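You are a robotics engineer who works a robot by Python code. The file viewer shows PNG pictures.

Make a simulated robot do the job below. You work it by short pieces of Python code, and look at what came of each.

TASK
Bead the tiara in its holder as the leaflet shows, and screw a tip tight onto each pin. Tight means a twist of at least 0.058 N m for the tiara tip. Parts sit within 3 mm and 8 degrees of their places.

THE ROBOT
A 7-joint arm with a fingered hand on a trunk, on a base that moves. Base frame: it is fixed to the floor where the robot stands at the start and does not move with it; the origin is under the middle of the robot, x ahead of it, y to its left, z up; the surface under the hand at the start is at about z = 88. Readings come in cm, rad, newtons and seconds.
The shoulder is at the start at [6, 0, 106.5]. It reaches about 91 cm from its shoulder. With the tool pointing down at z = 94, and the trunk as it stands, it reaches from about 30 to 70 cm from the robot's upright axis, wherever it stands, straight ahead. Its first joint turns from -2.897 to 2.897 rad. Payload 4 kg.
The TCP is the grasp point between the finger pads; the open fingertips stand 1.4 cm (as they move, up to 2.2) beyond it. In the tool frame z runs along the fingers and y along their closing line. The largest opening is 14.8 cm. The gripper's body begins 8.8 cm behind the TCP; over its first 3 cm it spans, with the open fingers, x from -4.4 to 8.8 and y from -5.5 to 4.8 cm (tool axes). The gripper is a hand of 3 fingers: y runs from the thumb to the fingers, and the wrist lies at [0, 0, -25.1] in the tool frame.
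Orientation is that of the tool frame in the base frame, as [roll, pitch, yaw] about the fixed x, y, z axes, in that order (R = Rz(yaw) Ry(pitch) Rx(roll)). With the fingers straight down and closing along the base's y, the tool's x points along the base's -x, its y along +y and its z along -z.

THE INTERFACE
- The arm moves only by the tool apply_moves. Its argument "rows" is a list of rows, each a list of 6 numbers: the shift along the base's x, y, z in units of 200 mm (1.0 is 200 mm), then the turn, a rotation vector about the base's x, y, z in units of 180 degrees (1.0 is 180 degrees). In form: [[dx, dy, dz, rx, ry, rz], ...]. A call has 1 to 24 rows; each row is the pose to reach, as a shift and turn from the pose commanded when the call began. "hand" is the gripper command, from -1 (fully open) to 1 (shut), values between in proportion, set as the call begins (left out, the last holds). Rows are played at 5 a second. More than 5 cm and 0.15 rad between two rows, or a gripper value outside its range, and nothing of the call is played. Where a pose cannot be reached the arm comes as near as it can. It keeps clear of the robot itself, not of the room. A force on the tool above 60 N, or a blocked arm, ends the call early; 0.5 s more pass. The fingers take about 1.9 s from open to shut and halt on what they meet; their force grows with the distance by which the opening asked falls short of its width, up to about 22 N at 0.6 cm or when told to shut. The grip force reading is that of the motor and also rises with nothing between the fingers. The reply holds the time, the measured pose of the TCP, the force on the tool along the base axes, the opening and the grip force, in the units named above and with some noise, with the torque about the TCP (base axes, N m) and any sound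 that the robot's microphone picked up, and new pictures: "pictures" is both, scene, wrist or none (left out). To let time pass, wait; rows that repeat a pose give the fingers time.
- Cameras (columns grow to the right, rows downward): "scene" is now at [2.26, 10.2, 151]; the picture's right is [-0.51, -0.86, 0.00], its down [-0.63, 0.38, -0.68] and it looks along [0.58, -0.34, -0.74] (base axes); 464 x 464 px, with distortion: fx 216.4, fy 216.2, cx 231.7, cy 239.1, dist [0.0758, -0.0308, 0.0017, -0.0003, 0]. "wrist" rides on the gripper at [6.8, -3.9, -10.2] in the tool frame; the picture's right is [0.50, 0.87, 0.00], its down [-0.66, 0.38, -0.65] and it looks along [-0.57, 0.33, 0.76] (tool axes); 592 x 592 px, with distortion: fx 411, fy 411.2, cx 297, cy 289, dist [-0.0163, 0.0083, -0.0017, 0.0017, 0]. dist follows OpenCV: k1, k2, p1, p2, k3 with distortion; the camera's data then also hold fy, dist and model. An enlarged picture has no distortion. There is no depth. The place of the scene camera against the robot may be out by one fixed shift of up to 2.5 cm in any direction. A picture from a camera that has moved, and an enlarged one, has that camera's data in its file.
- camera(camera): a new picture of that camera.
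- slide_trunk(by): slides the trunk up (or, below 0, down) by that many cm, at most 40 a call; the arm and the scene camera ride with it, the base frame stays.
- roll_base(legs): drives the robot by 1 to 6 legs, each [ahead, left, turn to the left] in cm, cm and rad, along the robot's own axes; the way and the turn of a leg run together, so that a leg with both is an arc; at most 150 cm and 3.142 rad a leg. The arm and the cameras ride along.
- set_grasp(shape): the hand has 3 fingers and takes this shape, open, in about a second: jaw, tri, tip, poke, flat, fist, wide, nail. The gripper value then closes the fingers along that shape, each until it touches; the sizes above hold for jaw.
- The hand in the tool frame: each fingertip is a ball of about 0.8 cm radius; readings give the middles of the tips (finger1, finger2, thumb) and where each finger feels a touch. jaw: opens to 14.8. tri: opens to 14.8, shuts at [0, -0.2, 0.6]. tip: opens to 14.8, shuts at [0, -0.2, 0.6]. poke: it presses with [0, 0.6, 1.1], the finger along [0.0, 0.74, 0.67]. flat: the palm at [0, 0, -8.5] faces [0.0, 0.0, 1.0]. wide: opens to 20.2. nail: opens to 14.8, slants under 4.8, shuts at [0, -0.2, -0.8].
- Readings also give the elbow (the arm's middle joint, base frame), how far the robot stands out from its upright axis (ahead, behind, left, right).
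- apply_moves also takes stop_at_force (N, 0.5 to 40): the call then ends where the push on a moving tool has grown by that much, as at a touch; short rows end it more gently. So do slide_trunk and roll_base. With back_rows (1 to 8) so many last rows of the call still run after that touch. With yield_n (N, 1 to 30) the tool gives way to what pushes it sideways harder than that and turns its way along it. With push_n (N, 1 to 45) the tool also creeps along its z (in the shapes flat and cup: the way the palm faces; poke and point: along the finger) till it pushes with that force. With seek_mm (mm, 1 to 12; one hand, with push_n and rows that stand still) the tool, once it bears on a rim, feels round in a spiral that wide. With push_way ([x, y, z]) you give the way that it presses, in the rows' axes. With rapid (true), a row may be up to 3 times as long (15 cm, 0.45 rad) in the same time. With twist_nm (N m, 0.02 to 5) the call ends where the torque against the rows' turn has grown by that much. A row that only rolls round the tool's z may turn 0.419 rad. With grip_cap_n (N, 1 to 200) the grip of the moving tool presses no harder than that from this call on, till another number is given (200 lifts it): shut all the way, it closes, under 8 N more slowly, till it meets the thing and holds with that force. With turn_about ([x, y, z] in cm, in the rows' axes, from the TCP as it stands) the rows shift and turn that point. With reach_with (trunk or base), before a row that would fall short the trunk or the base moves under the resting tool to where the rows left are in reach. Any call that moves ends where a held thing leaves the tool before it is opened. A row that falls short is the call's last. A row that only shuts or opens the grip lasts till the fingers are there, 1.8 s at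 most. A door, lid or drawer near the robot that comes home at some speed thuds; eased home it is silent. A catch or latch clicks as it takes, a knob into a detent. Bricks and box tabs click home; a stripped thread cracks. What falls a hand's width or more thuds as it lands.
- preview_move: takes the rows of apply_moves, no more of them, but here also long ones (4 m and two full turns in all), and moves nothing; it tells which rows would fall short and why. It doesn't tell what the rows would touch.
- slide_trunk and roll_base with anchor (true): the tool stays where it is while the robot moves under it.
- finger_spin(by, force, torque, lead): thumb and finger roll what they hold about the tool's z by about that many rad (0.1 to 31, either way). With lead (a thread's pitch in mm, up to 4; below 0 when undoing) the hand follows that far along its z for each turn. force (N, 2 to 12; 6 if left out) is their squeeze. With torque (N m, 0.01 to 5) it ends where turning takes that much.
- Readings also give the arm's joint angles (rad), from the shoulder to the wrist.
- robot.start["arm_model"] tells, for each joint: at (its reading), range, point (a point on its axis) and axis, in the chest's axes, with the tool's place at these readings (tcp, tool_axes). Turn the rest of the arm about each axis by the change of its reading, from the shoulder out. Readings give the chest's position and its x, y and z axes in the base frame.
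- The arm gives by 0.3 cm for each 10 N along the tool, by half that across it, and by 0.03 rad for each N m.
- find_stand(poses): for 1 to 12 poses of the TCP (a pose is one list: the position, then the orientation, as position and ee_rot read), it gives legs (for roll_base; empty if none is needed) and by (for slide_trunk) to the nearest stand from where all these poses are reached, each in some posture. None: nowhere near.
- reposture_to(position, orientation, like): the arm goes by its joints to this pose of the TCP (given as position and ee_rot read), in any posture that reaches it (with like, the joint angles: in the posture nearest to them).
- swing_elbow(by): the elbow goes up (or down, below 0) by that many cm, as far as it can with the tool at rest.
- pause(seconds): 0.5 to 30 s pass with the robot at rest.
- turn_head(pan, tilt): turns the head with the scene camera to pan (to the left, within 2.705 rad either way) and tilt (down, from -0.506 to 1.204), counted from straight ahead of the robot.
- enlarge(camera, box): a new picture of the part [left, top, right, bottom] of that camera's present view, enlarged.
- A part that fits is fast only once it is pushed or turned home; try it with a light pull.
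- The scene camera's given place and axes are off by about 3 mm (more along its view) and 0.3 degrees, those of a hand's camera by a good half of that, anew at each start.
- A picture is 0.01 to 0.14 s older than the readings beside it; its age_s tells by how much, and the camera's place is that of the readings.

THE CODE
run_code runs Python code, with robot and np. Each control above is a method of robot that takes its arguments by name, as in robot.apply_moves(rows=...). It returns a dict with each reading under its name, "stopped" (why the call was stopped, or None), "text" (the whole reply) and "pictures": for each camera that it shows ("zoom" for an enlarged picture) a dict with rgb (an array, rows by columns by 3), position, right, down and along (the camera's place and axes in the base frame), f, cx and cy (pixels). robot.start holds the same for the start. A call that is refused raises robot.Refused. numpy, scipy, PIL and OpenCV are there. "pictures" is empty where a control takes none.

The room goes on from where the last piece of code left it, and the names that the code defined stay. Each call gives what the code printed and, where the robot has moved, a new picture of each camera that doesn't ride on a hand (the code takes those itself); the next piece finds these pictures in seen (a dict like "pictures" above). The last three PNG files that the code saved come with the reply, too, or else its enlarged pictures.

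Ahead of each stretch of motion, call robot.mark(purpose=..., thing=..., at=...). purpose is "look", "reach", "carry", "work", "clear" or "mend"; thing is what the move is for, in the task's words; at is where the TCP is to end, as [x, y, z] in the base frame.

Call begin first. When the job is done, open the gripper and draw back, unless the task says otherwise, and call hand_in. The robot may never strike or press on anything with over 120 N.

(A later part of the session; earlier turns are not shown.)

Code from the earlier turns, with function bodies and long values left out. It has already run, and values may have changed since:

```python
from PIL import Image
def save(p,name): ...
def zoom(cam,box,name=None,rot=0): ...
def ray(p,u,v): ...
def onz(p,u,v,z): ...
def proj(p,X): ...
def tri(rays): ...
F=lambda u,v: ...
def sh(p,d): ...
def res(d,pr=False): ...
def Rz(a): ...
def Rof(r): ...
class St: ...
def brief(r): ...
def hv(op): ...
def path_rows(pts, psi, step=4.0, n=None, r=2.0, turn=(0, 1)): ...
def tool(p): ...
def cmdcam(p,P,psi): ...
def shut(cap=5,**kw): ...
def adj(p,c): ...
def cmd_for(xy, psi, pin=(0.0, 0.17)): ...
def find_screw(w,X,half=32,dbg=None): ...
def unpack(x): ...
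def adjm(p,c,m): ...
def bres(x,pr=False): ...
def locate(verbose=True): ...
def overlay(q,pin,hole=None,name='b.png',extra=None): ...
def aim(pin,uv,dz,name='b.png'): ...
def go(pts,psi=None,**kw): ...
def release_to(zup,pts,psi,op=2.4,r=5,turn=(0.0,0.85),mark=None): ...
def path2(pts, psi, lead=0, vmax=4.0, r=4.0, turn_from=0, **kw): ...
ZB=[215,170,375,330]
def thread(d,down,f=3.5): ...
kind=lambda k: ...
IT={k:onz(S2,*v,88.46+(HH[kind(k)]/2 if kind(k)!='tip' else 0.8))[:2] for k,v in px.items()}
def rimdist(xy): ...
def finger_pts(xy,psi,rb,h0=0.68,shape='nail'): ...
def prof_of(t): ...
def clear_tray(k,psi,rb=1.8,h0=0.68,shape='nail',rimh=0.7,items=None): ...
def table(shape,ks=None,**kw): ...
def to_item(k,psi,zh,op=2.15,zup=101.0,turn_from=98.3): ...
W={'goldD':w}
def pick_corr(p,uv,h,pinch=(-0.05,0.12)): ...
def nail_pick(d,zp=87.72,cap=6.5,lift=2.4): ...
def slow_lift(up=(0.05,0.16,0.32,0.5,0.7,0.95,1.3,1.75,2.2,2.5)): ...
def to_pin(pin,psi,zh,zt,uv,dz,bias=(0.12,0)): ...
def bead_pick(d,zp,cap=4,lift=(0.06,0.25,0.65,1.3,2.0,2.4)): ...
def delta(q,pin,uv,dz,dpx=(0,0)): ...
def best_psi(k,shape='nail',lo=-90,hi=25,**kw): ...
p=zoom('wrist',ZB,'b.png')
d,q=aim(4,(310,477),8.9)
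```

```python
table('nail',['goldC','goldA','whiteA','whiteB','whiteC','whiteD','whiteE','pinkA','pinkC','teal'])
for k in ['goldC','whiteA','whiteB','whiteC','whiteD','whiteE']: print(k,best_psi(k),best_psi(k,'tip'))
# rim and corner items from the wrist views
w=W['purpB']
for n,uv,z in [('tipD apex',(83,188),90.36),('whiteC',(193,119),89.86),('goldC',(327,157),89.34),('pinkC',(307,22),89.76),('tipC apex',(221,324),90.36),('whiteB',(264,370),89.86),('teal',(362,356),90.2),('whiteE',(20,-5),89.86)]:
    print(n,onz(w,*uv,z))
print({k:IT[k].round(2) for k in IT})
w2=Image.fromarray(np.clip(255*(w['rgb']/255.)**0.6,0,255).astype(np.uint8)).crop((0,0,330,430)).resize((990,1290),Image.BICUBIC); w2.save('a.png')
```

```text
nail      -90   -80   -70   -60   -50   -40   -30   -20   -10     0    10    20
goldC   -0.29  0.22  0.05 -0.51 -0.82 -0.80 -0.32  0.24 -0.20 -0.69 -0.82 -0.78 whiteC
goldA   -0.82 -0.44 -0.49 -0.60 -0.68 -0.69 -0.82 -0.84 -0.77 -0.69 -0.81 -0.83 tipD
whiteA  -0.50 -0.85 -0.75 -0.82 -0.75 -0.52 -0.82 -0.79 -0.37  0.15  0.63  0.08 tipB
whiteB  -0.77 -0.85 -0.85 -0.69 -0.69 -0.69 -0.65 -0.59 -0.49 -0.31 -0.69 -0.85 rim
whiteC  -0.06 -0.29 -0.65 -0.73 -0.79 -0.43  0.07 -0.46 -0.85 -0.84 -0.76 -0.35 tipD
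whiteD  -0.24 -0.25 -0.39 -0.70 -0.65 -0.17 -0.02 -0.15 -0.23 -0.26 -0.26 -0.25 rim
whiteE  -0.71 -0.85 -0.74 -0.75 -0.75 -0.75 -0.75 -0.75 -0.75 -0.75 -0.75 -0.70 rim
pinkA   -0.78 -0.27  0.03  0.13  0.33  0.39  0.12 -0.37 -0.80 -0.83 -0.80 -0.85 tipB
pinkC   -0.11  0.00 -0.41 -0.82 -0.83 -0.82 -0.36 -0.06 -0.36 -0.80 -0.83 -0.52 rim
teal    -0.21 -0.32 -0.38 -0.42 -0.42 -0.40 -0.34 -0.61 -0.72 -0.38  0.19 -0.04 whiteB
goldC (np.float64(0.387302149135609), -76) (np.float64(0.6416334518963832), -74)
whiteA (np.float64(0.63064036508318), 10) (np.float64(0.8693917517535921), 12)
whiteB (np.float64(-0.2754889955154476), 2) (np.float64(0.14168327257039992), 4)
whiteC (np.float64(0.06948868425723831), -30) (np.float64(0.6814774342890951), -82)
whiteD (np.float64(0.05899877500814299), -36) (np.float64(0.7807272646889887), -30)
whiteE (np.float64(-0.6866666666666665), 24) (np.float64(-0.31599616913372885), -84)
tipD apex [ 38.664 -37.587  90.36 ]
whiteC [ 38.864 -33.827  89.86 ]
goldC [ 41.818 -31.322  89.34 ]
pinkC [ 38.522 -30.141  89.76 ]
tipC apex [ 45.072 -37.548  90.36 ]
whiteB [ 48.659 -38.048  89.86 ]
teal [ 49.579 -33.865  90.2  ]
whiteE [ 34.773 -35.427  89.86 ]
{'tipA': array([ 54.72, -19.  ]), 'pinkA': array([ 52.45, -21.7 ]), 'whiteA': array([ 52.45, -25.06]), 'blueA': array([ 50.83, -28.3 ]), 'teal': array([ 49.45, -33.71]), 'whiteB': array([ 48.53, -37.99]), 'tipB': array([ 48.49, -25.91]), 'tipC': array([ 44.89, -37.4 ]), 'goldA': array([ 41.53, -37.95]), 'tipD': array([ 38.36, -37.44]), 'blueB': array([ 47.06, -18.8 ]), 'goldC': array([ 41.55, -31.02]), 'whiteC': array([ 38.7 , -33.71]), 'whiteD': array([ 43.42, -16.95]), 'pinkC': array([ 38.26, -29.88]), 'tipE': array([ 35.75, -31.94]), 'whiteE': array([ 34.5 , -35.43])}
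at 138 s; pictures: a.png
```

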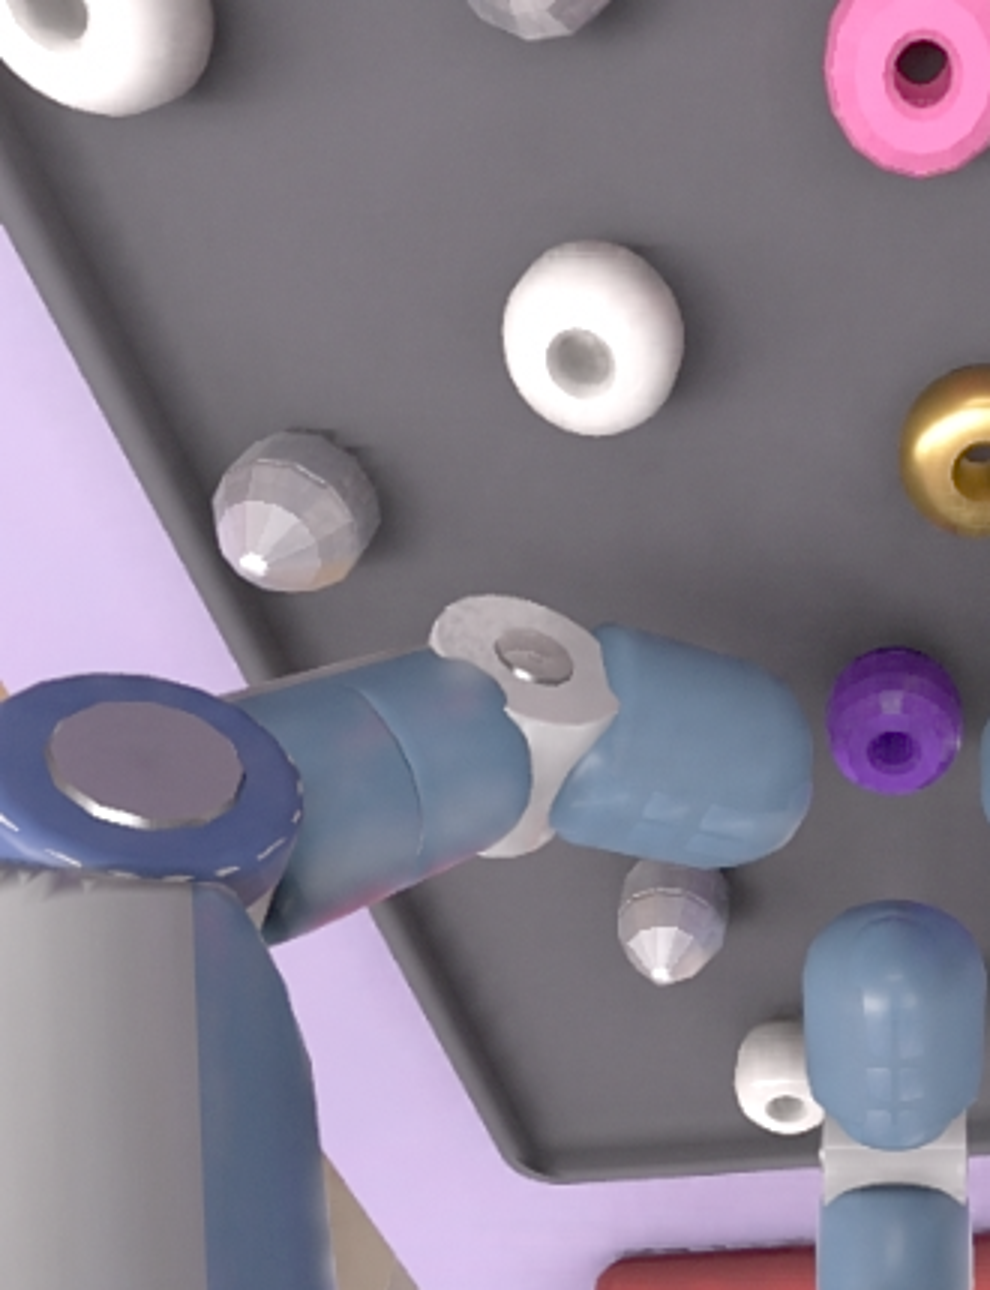

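```python
IT['goldC']=np.array([41.6,-31.1])
w,p=to_item('goldC',-76,90.8,zup=101.0,turn_from=98.3)
W['goldC']=w
```

```text
t 142.3 pos [41.64, -30.88, 90.73] cmd [ 41.6 -31.1  90.8] psi -76 rerr [ 0.19  0.2  -0.29] F [-0.2, 0.7, -0.2] M [-0.01, 0.02, 0.03] open 2.17 gf 0.1 stop None
    ["joints allow a turn about the tool's z of: [4.712, -2.793]"]
at 142 s; pictures: scene, a.png, b.png
```

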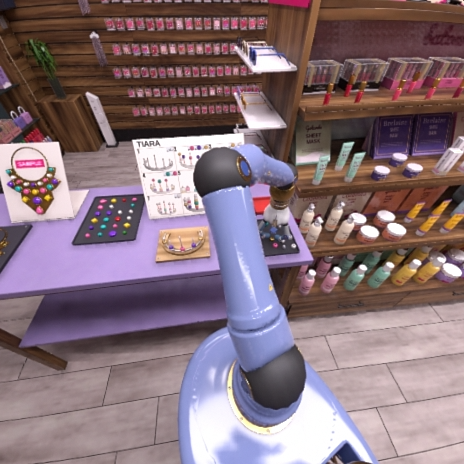

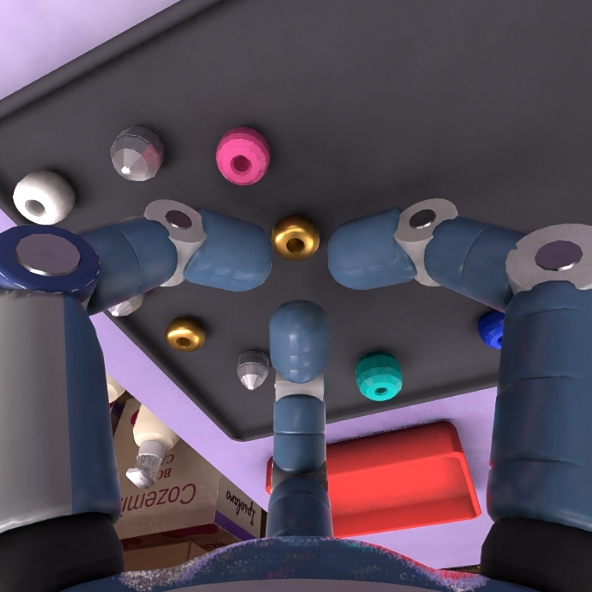

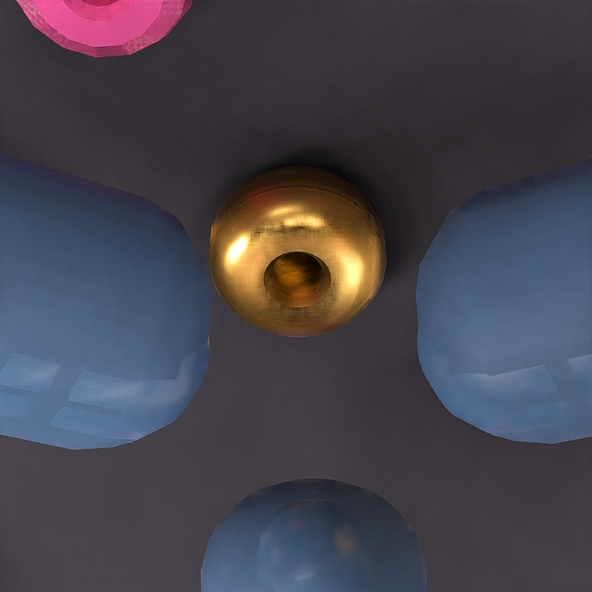

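```python
d=pick_corr(p,(297,279),0.88,pinch=(-0.06,0.1))
r=nail_pick(d,zp=87.75)
if r['grasp_force']>5 and r['opening']>1.3:
    robot.mark(purpose='carry',thing='gold bead',at=[52.55,0.55,92.4])
    r=slow_lift()
p=zoom('wrist',ZB,'b.png')
```

```text
bead in tool [-0.236  0.095  1.485] shift [ 0.038 -0.172  0.   ] base [ 41.717 -31.345  89.34 ]
t 144.2 pos [41.55, -31.16, 88.18] cmd [ 41.638 -31.272  87.75 ] psi -76 rerr [ 0.1   0.06 -0.18] F [-0.4, 0.7, 11.7] M [-0.02, 0.05, 0.01] open 2.31 gf 3.8 stop None
    ['touch: [[1.54, 0.9, -0.29], [-1.39, 0.8, -0.31], [-0.05, -1.62, -0.35]]', "joints allow a turn about the tool's z of: [4.712, -2.793]"]
[[1.51, 0.87, -0.99], [-1.44, 0.87, -1.02], [-0.03, -1.66, -1.02]]
t 145.3 pos [41.57, -31.22, 88.05] cmd [ 41.638 -31.272  87.75 ] psi -76 rerr [ 0.1   0.06 -0.29] F [-1.1, -0.2, 9.8] M [-0.04, 0.03, 0.01] open 1.97 gf 6.4 stop None
    ['mean force: [-1.09, 0.09, 10.53]', 'touch: [[1.02, 0.59, -0.6], [-0.93, 0.51, -0.72], [-0.02, -1.29, -0.58]]', "joints allow a turn about the tool's z of: [4.712, -2.793]"]
[[1.26, 0.74, -1.07], [-1.21, 0.64, -1.12], [0.08, -1.46, -1.16]]
t 147.6 pos [41.64, -31.16, 90.12] cmd [ 41.638 -31.272  90.25 ] psi -76 rerr [ 0.19  0.2  -0.18] F [0.3, 0.4, -0.8] M [-0.02, 0.01, -0.02] open 1.53 gf 6.4 stop None
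    ['touch: [[0.71, 0.42, -0.47], [-0.64, 0.3, -0.55], [0.02, -0.89, -0.5]]', "joints allow a turn about the tool's z of: [4.712, -2.793]"]
[[1.23, 0.67, -0.99], [-1.21, 0.62, -1.0], [-0.01, -1.36, -1.01]]
at 148 s; pictures: scene, a.png, b.png
```

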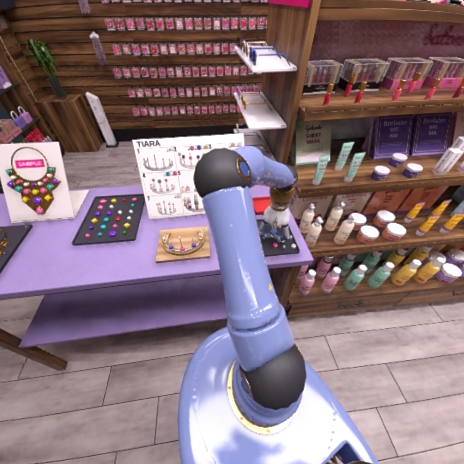

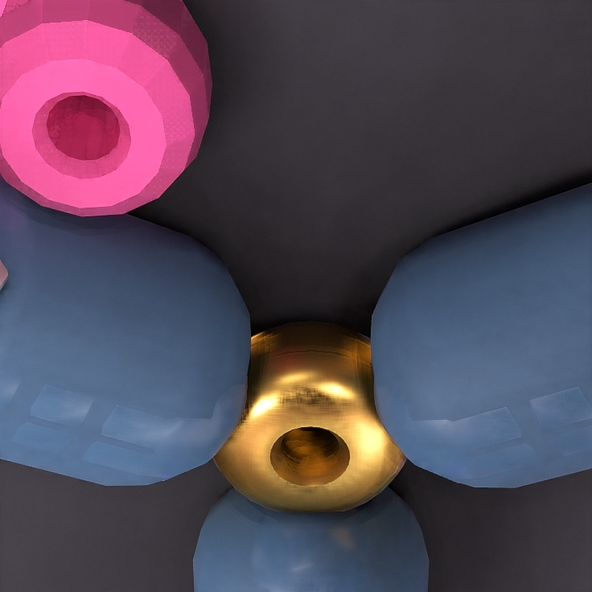

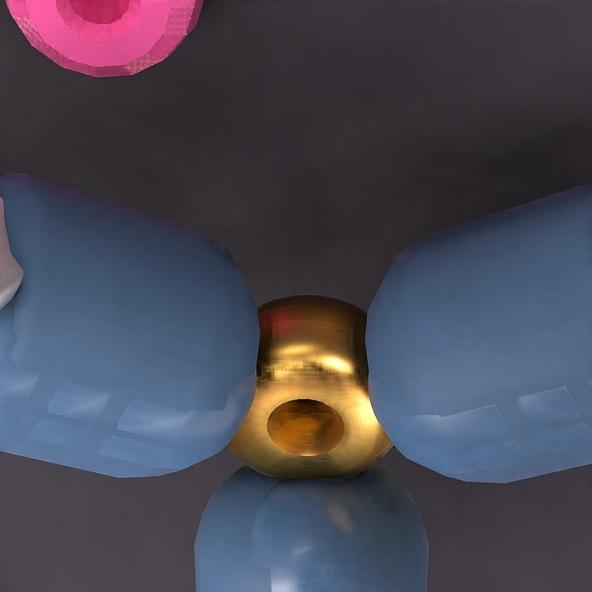

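```python
del IT['goldC']
d,q=to_pin(3,-56,98.65,100.3,(311,428),9.42,bias=(0.15,-0.02))
```

```text
t 151.4 pos [52.47, 0.65, 98.59] cmd [52.486  0.559 98.65 ] psi -56 rerr [ 0.34  0.11 -0.59] F [-0.1, 0.4, 0.1] M [0.0, -0.01, 0.0] open 1.53 gf 6.9 stop None
    ['touch: [[0.73, 0.4, -0.52], [-0.65, 0.23, -0.55], [-0.02, -0.77, -0.54]]', "joints allow a turn about the tool's z of: [4.363, -2.269]"]
screws ['sBR', 'sBL', 'sFR', 'sFL'] corr [-0.169  0.142 -0.116] [ 0.001  0.001 -0.006] res [ 0.   0.6 -0.1  0.1  0.3 -0.5 -0.2 -0.2]
cam [ 45.471   4.042 108.814] hole [52.627  0.562 99.394] to pin top [-0.058 -0.021 -1.529]
at 151 s; pictures: scene, a.png, b.png
```

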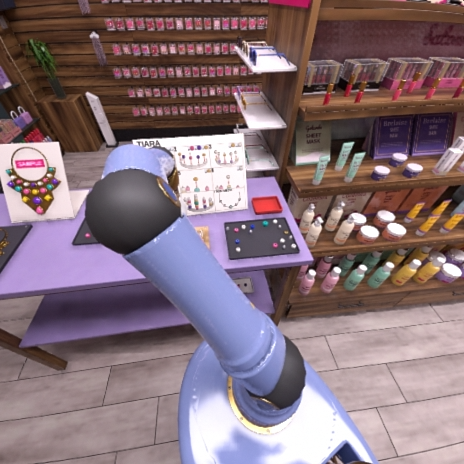

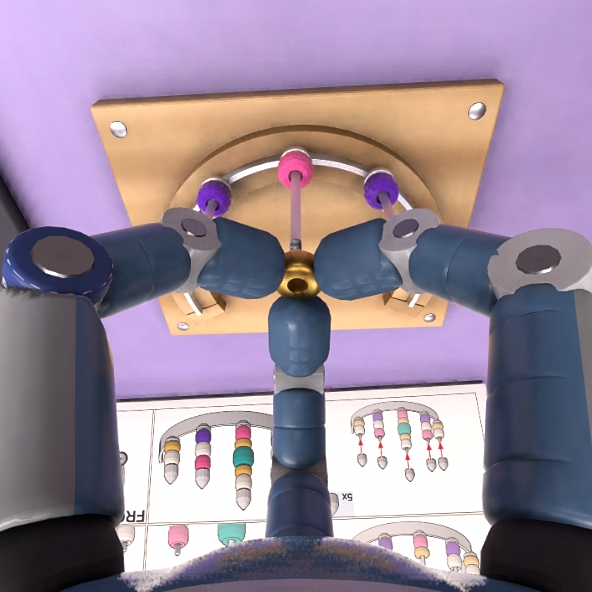

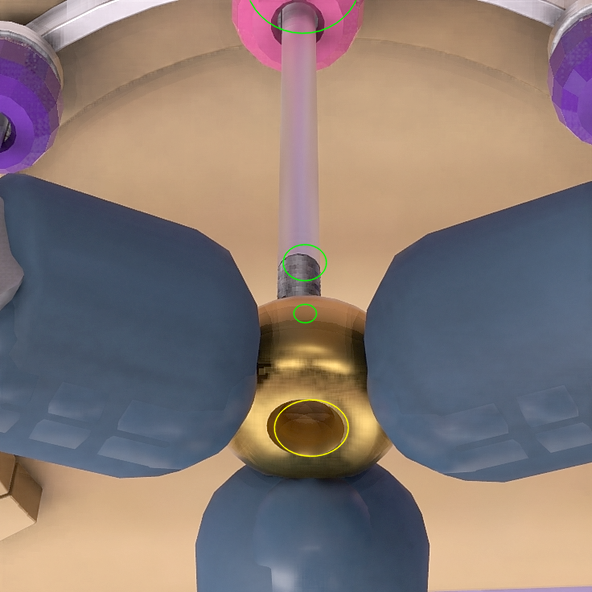

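```python
d=delta(q,3,(312,428),9.42,(-5.5,1))
r=thread(d,6.2)
d,q=aim(3,(311,428),9.42)
```

```text
delta [-0.074 -0.078 -1.529]
t 154.8 pos [52.3, 0.57, 92.36] cmd [52.412  0.481 92.45 ] psi -56 rerr [ 0.4   0.02 -0.59] F [0.3, 0.5, 1.8] M [-0.04, 0.01, 0.03] open 1.42 gf 6.7 stop None
    ['touch: [[0.67, 0.41, -0.38], [-0.72, 0.4, -0.37], [-0.03, -0.82, -0.41]]', "joints allow a turn about the tool's z of: [4.363, -3.316]"]
screws ['sBR', 'sBL', 'sFR', 'sFL'] corr [ 0.061  0.004 -0.032] [-0.03  -0.105 -0.03 ] res [ 0.   0.9 -0.   0.8  0.5 -0.8 -0.5 -0.3]
cam [ 45.361   3.914 102.578] hole [52.52   0.441 93.158] to pin top [0.048 0.1   4.707]
at 155 s; pictures: scene, a.png, b.png
```

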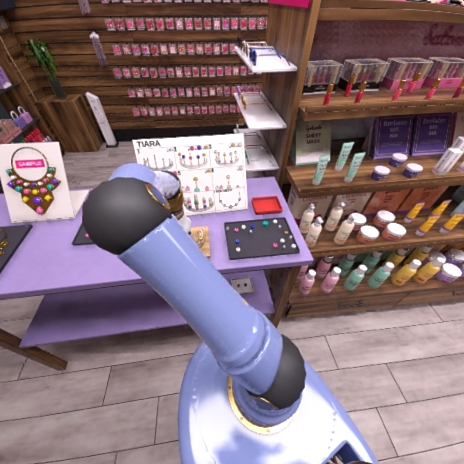

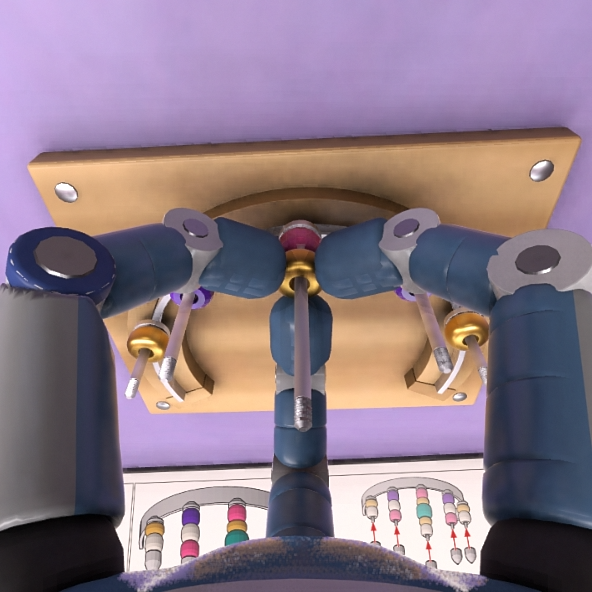

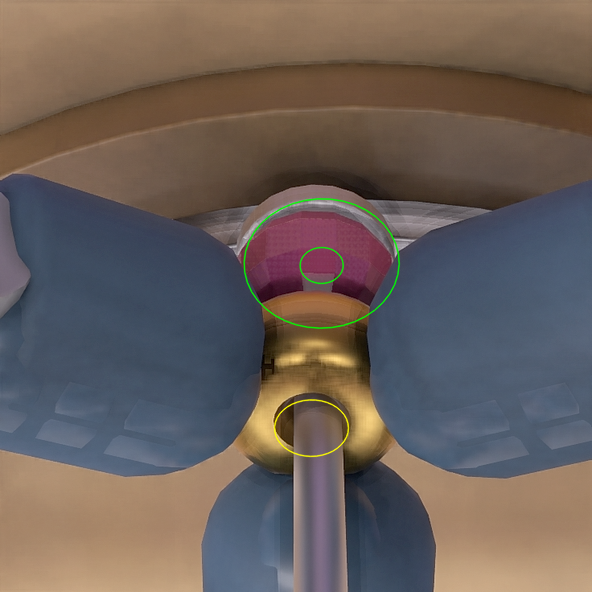

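```python
rem=list(IT)
for k in ['whiteA','whiteD','whiteC','whiteB','pinkA','pinkC','teal']:
    res_=[]
    for h0 in (0.72,0.85,1.0):
        c=max((clear_tray(k,s,items=rem,h0=h0,rimh=0.75,rb=1.8 if k!='teal' else 2.0),s) for s in range(-94,26,2)); res_.append((round(c[0][0],2),c[0][1],c[1]))
    print(k,res_); rem.remove(k)
```

```text
whiteA [(np.float64(0.64), 'tipB', 10), (np.float64(0.68), 'tipB', 10), (np.float64(0.73), 'tipB', 10)]
whiteD [(np.float64(0.07), 'blueB', -36), (np.float64(0.16), 'rim', -34), (np.float64(0.29), 'rim', -34)]
whiteC [(np.float64(0.15), 'goldA', -90), (np.float64(0.24), 'goldA', -90), (np.float64(0.33), 'tipE', -90)]
whiteB [(np.float64(-0.28), 'rim', 2), (np.float64(-0.2), 'tipC', 2), (np.float64(-0.09), 'rim', 0)]
pinkA [(np.float64(0.88), 'rim', -24), (np.float64(0.93), 'tipA', -24), (np.float64(0.98), 'rim', -26)]
pinkC [(np.float64(-0.0), 'rim', -80), (np.float64(0.1), 'tipE', -80), (np.float64(0.22), 'rim', -82)]
teal [(np.float64(0.27), 'rim', 6), (np.float64(0.36), 'rim', 6), (np.float64(0.48), 'rim', 6)]
at 155 s; pictures: none, as the robot has not moved
```

```python
w,p=to_item('whiteA',10,90.9,zup=102.0,turn_from=98.6)
W['whiteA']=w
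zoom('wrist',[380,100,592,312],'c.png');
```

```text
t 159.4 pos [52.43, -24.97, 90.9] cmd [ 52.452 -25.056  90.9  ] psi 10 rerr [ 0.19  0.44 -0.17] F [-0.8, -0.2, 0.0] M [0.0, 0.01, 0.0] open 2.12 gf 0.1 stop None
    ["joints allow a turn about the tool's z of: [5.934, -1.396]"]
at 159 s; pictures: scene, a.png, b.png, c.png
```

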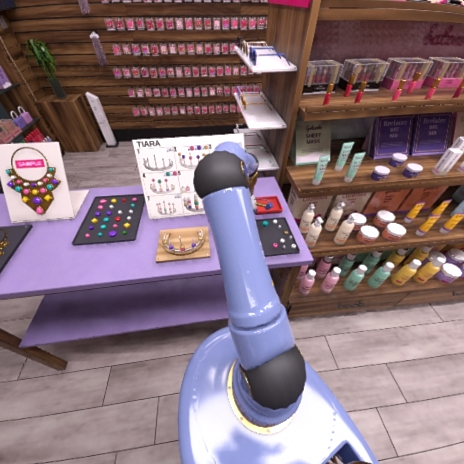

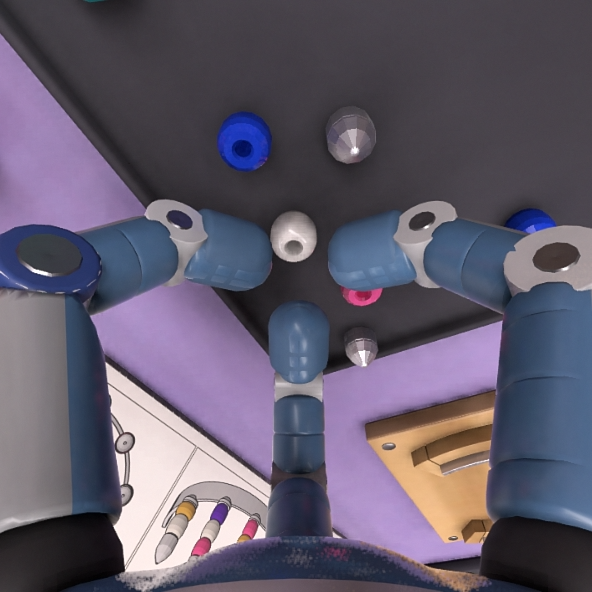

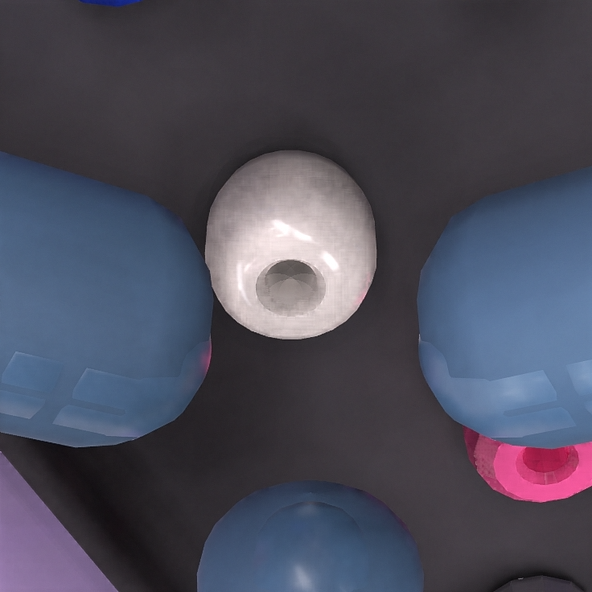

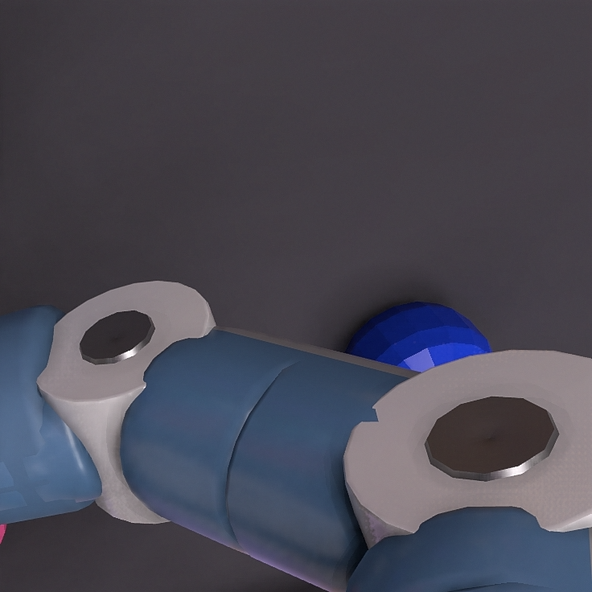

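```python
TA=zoom('wrist',[310,300,410,400],'c.png')
d=pick_corr(p,(290,288),1.42,pinch=(-0.06,0.1))
r=bead_pick(d,88.33)
p=zoom('wrist',ZB,'b.png')
```

```text
bead in tool [-0.057 -0.078  0.995] shift [ 0.028 -0.176  0.   ] base [ 52.406 -25.265  89.88 ]
t 160.7 pos [52.44, -25.16, 88.4] cmd [ 52.48  -25.232  88.33 ] psi 10 rerr [ 0.19  0.44 -0.28] F [0.5, 0.3, 1.2] M [0.03, -0.01, -0.02] open 2.1 gf 0.0 stop None
    ['touch: [-, [-1.58, 0.86, 0.01], [-0.01, -1.79, 0.02]]', "joints allow a turn about the tool's z of: [5.934, -1.396]"]
[[1.58, 0.89, -0.76], [-1.53, 0.92, -0.86], [0.01, -1.73, -0.83]]
t 162.0 pos [52.44, -25.19, 88.36] cmd [ 52.48  -25.232  88.33 ] psi 10 rerr [ 0.1   0.31 -0.28] F [0.4, 0.4, 1.6] M [0.0, 0.0, 0.01] open 1.3 gf 3.9 stop None
    ['mean force: [0.12, 0.03, 1.92]', 'touch: [[0.82, 0.42, -0.65], [-0.75, 0.47, -0.65], [-0.03, -0.95, -0.55]]', "joints allow a turn about the tool's z of: [5.934, -1.396]"]
[[1.21, 0.64, -0.82], [-1.18, 0.8, -0.98], [0.07, -1.37, -0.8]]
t 163.5 pos [52.4, -25.2, 90.79] cmd [ 52.48  -25.232  90.73 ] psi 10 rerr [ 0.1   0.31 -0.28] F [-0.3, -0.5, -0.1] M [0.02, 0.0, -0.04] open 1.27 gf 3.8 stop None
    ['touch: [[0.72, 0.34, -0.75], [-0.7, 0.41, -0.77], [-0.08, -0.84, -0.77]]', "joints allow a turn about the tool's z of: [5.934, -1.396]"]
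[[1.21, 0.64, -0.82], [-1.29, 0.7, -0.86], [0.07, -1.37, -0.8]]
at 164 s; pictures: scene, c.png, a.png, b.png
```

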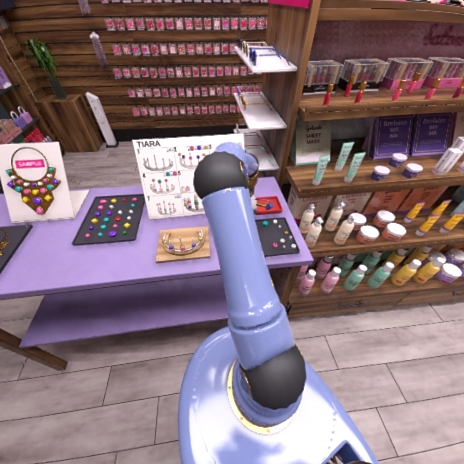

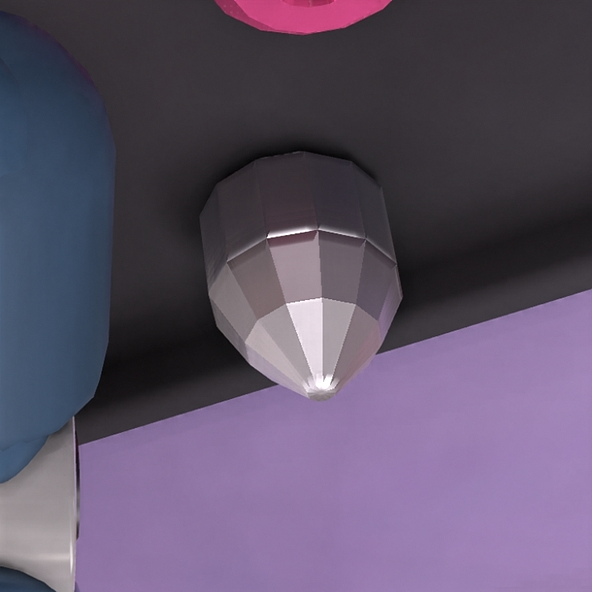

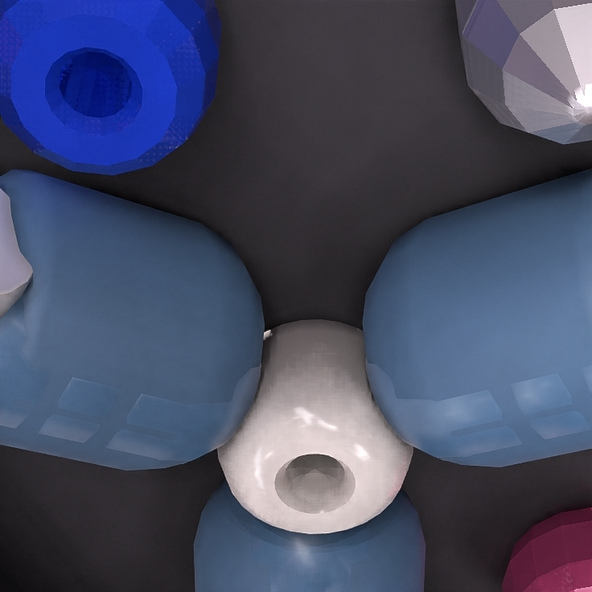

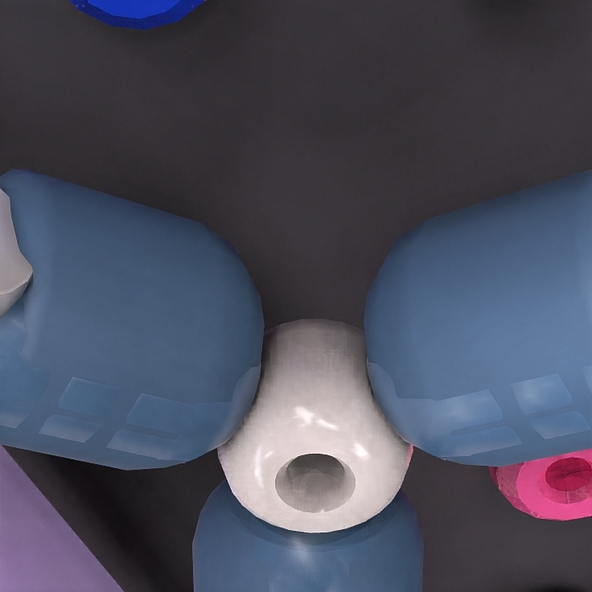

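```python
del IT['whiteA']
robot.mark(purpose='carry',thing='white bead',at=[53.9,-7.1,91.9])
d,q=to_pin(5,12,94.6,96.8,(315,483),8.83,bias=(0.05,-0.02))
```

```text
t 165.9 pos [53.8, -7.22, 94.53] cmd [53.844 -7.343 94.6  ] psi 12 rerr [ 0.21  0.28 -0.56] F [0.1, 0.6, -0.4] M [-0.03, -0.01, -0.01] open 1.27 gf 4.2 stop None
    ['touch: [[0.68, 0.42, -0.8], [-0.72, 0.34, -0.72], [-0.02, -0.87, -0.75]]', "joints allow a turn about the tool's z of: [5.76, -1.92]"]
screws ['sFR'] corr [ 0.078 -0.069 -0.028] [-0.007 -0.007 -0.003] res [-0.1 -0. ]
cam [ 48.038 -12.619 104.752] hole [53.987 -7.221 95.922] to pin top [-0.05   0.079 -2.062]
at 166 s; pictures: scene, a.png, b.png
```

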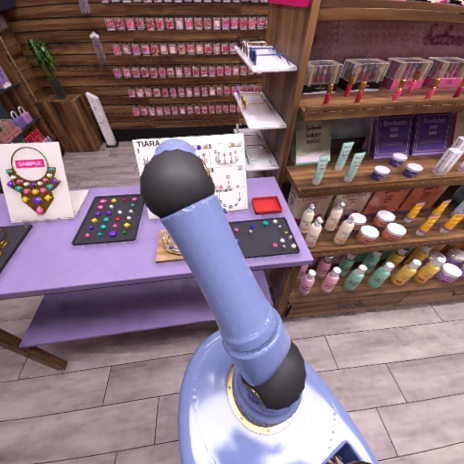

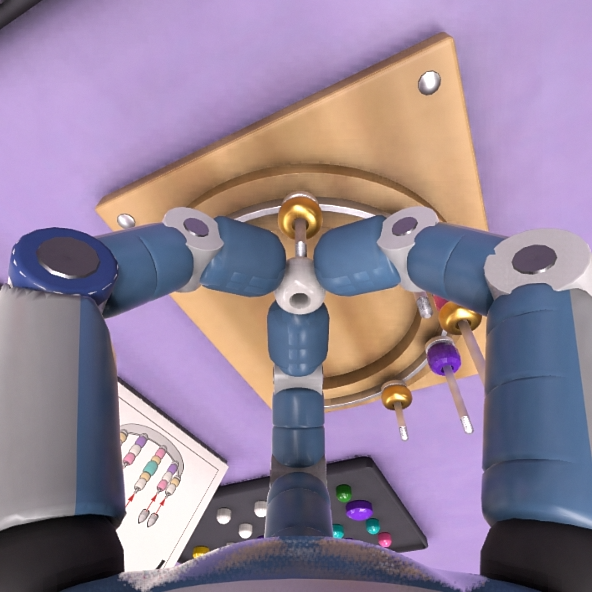

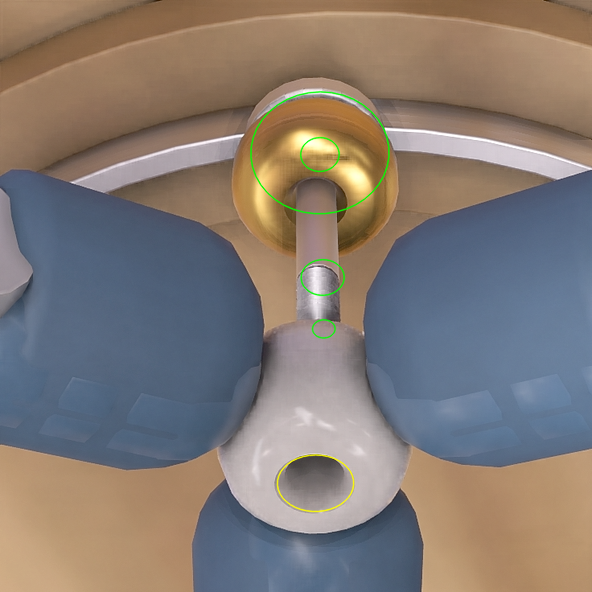

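```python
d=delta(q,5,(314,484),8.83,(-4,-3))
r=thread(d,2.7)
d,q=aim(5,(314,484),8.83)
```

```text
delta [-0.062  0.032 -2.062]
t 167.6 pos [53.79, -7.24, 91.96] cmd [53.781 -7.311 91.9  ] psi 12 rerr [ 0.21  0.28 -0.56] F [0.2, 1.2, -0.3] M [-0.04, 0.01, 0.02] open 1.26 gf 3.8 stop None
    ['touch: [[0.73, 0.39, -0.83], [-0.72, 0.53, -0.77], [-0.06, -0.69, -0.94]]', "joints allow a turn about the tool's z of: [5.76, -1.92]"]
screws ['sFR'] corr [-0.008 -0.136 -0.065] [-0.012  0.     0.   ] res [-0.1 -0.1]
cam [ 48.022 -12.706 102.075] hole [54.025 -7.246 93.245] to pin top [-0.087  0.104  0.615]
at 168 s; pictures: scene, a.png, b.png
```

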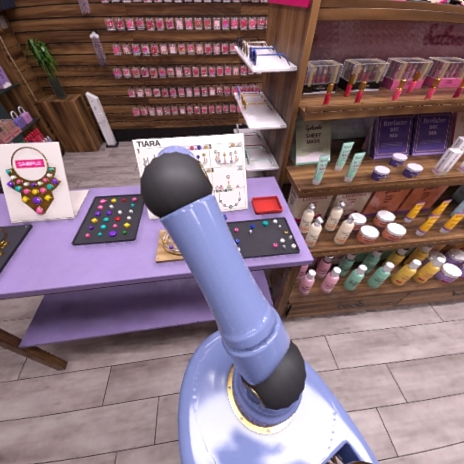

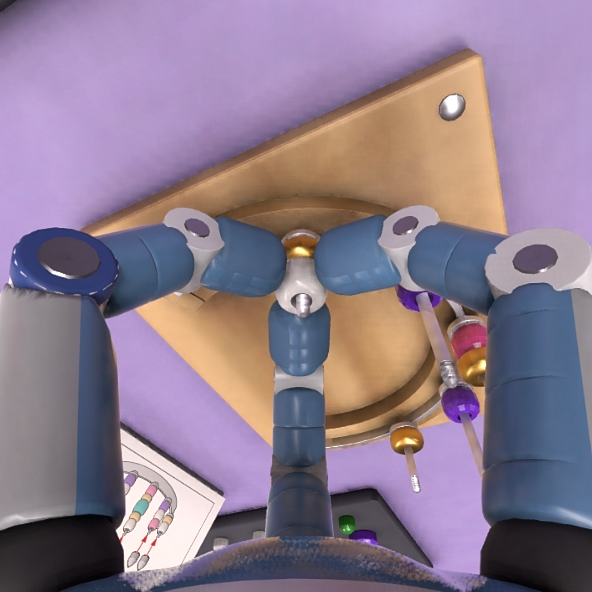

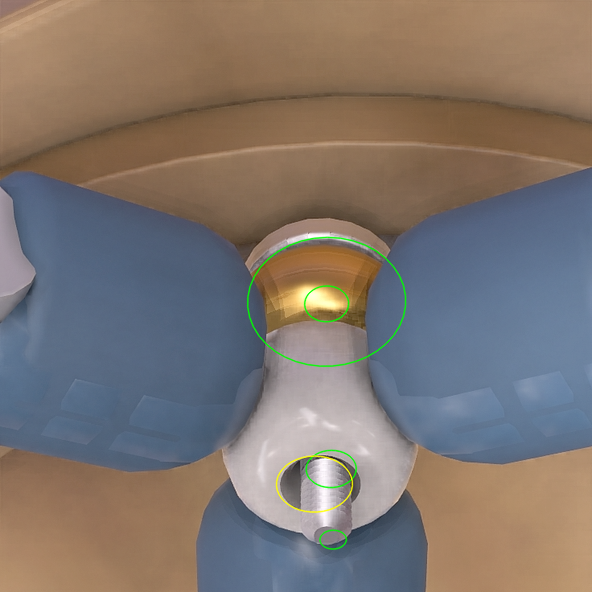

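```python
w,p=to_item('whiteD',-34,90.9,zup=98.0,turn_from=96.2)
W['whiteD']=w
```

```text
t 171.7 pos [43.3, -16.85, 90.72] cmd [ 43.423 -16.953  90.9  ] psi -34 rerr [ 0.02  0.19 -0.58] F [0.6, 0.3, 0.4] M [-0.01, 0.0, -0.01] open 2.02 gf 0.0 stop None
    ["joints allow a turn about the tool's z of: [5.411, -2.443]"]
at 172 s; pictures: scene, a.png, b.png
```

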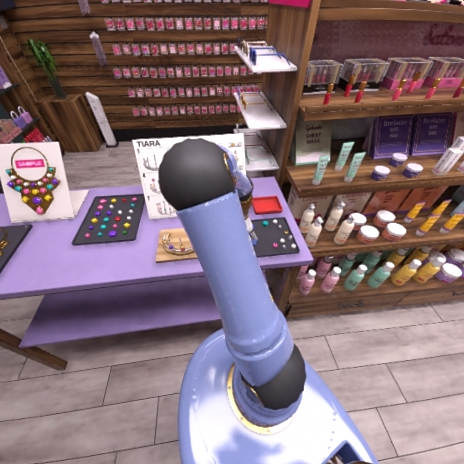

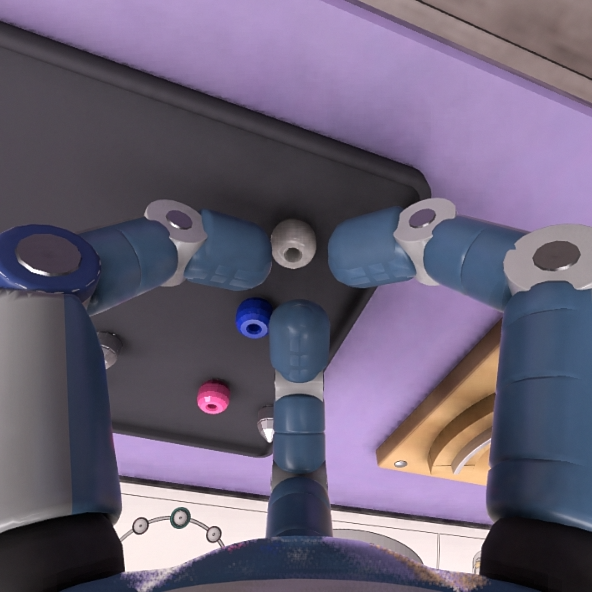

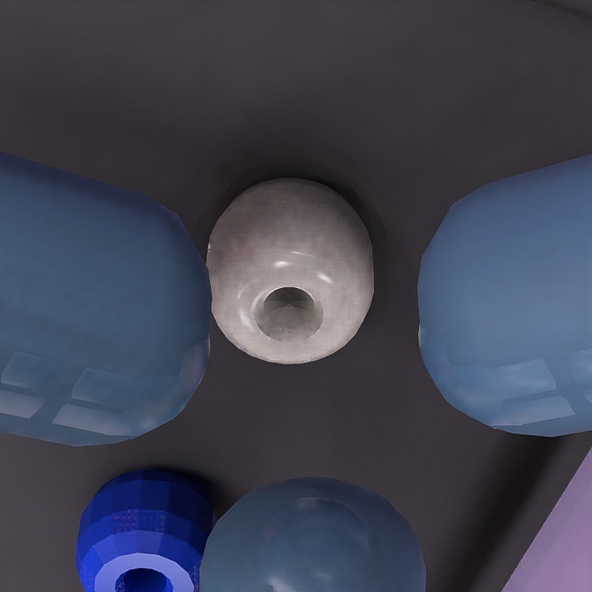

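```python
d=pick_corr(p,(289,315),1.42,pinch=(-0.06,0.1))
r=bead_pick(d,88.40)
p=zoom('wrist',ZB,'b.png')
```

```text
bead in tool [-0.368  0.088  1.07 ] shift [ 0.249 -0.182  0.   ] base [ 43.776 -17.043  89.88 ]
t 173.1 pos [43.7, -16.94, 88.43] cmd [ 43.672 -17.135  88.4  ] psi -34 rerr [ 0.23  0.4  -0.53] F [0.5, -0.6, 4.0] M [0.17, 0.09, -0.04] open 2.02 gf 0.1 stop None
    ['touch: [[3.79, 1.91, -0.76], -, -]', "joints allow a turn about the tool's z of: [5.411, -2.443]"]
[[1.47, 0.84, -0.84], [-1.62, 0.92, -0.79], [-0.02, -1.74, -0.84]]
t 174.2 pos [43.68, -17.01, 88.22] cmd [ 43.672 -17.135  88.4  ] psi -34 rerr [-0.14  0.37 -0.3 ] F [-0.7, -0.7, 0.9] M [0.01, 0.0, -0.01] open 1.42 gf 3.9 stop None
    ['mean force: [0.57, -0.13, 2.12]', 'touch: [[0.76, 0.4, -0.81], [-0.67, 0.43, -0.78], [0.11, -0.96, -0.92]]', "joints allow a turn about the tool's z of: [5.411, -2.443]"]
[[1.27, 0.74, -0.87], [-1.17, 0.67, -0.84], [0.02, -1.51, -0.9]]
t 175.7 pos [43.63, -17.05, 90.85] cmd [ 43.672 -17.135  90.8  ] psi -34 rerr [-0.14  0.37 -0.3 ] F [0.2, 1.0, 0.4] M [-0.03, -0.02, 0.0] open 1.41 gf 4.3 stop None
    ['touch: [[0.71, 0.44, -0.97], [-0.59, 0.34, -0.83], [0.04, -0.79, -0.93]]', "joints allow a turn about the tool's z of: [5.411, -2.443]"]
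[[1.27, 0.74, -0.87], [-1.17, 0.67, -0.84], [0.02, -1.51, -0.9]]
at 176 s; pictures: scene, a.png, b.png
```

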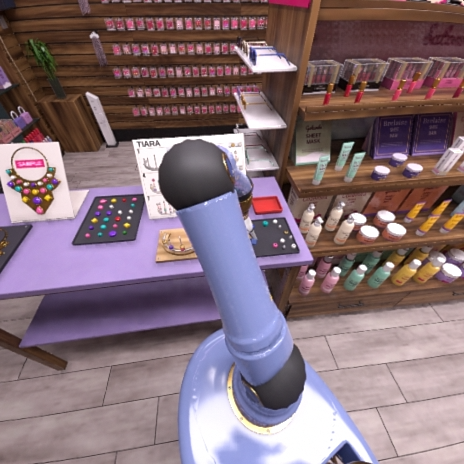

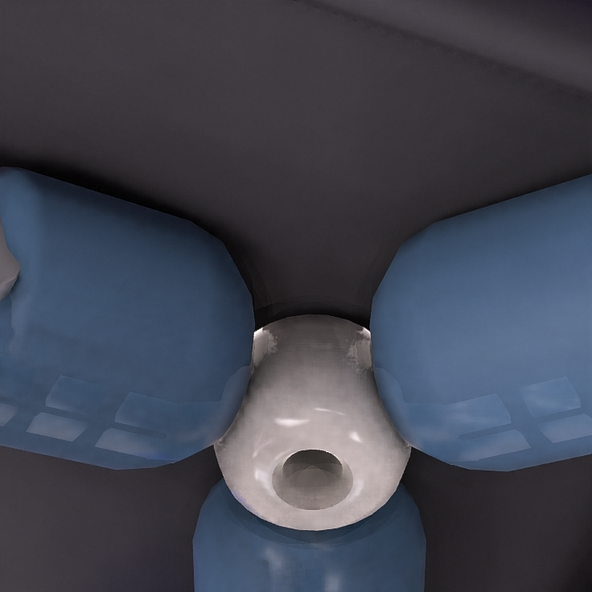

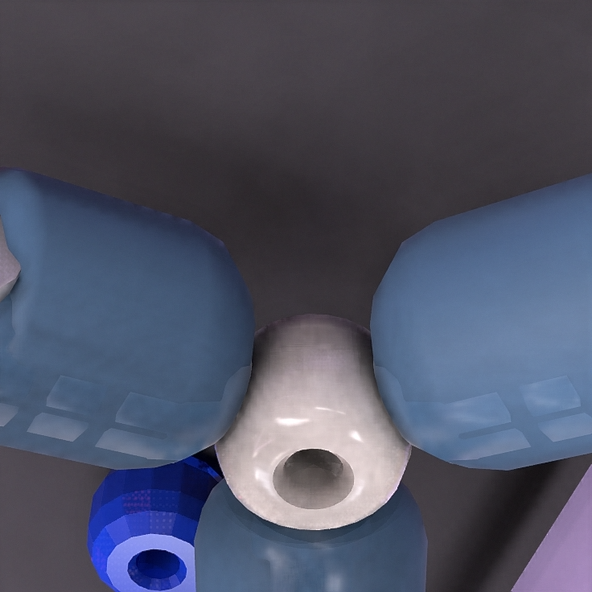

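```python
del IT['whiteD']
robot.mark(purpose='carry',thing='white bead',at=[52.1,-3.5,92.3])
d,q=to_pin(4,-28,96.35,98.3,(313,479),8.87,bias=(0.12,0.03))
```

```text
t 177.9 pos [51.94, -3.41, 96.33] cmd [51.928 -3.543 96.35 ] psi -28 rerr [ 0.13  0.32 -0.74] F [0.4, 0.0, 0.0] M [0.02, 0.01, -0.01] open 1.41 gf 4.7 stop None
    ['touch: [[0.7, 0.3, -0.93], [-0.68, 0.3, -0.91], [0.09, -0.76, -0.82]]', "joints allow a turn about the tool's z of: [5.061, -1.745]"]
screws ['sBL', 'sFR'] corr [-0.157 -0.052  0.013] [-0.003  0.01  -0.005] res [ 0.   0.1 -0.  -0.1]
cam [ 44.073  -3.742 106.523] hole [52.08  -3.477 97.653] to pin top [-0.005 -0.039 -2.077]
at 178 s; pictures: scene, a.png, b.png
```

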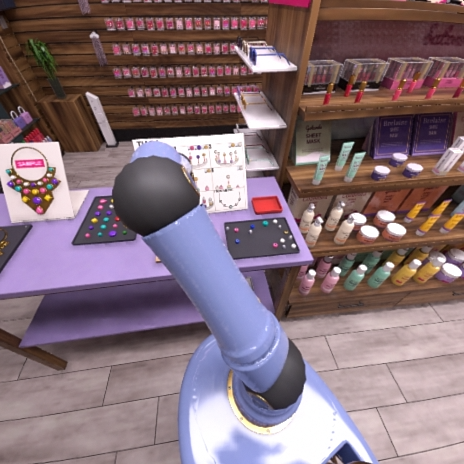

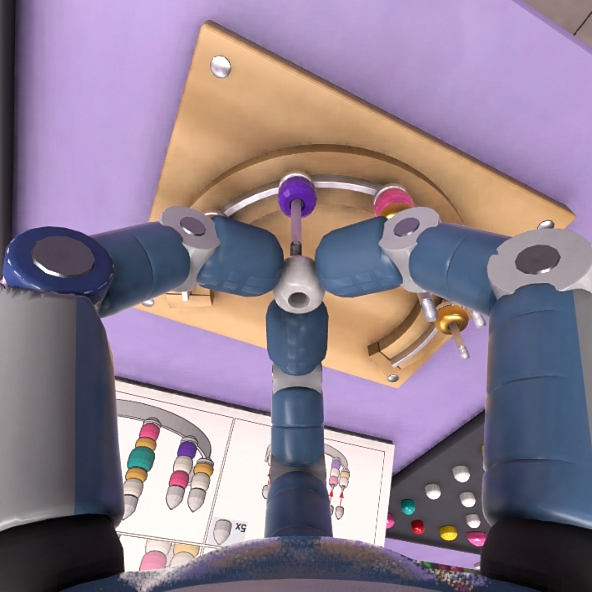

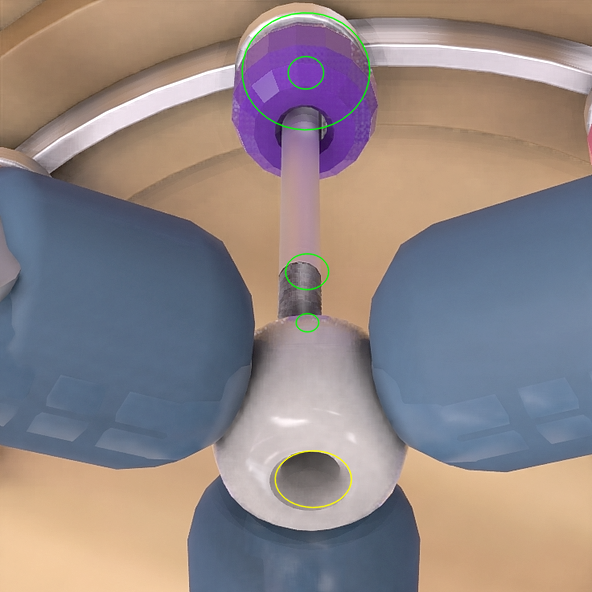

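```python
d=delta(q,4,(310,480),8.87,(-7,0))
r=thread(d,4.0)
d,q=aim(4,(310,480),8.87)
```

```text
delta [-0.013 -0.079 -2.077]
t 180.3 pos [51.88, -3.55, 92.2] cmd [51.915 -3.622 92.35 ] psi -28 rerr [ 0.16  0.24 -0.22] F [-0.2, 0.2, 0.0] M [-0.04, 0.03, -0.01] open 1.35 gf 3.7 stop None
    ['touch: [[0.79, 0.34, -0.74], [-0.69, 0.31, -0.79], [0.15, -0.76, -0.85]]', "joints allow a turn about the tool's z of: [5.061, -2.618]"]
screws ['sBR', 'sBL', 'sFR'] corr [-0.089  0.04  -0.021] [-0.021 -0.006 -0.021] res [ 0.7  0.8 -1.  -0.   0.1 -0.6]
cam [ 44.131  -3.9   102.489] hole [52.159 -3.617 93.619] to pin top [-0.084  0.101  1.957]
at 180 s; pictures: scene, a.png, b.png
```

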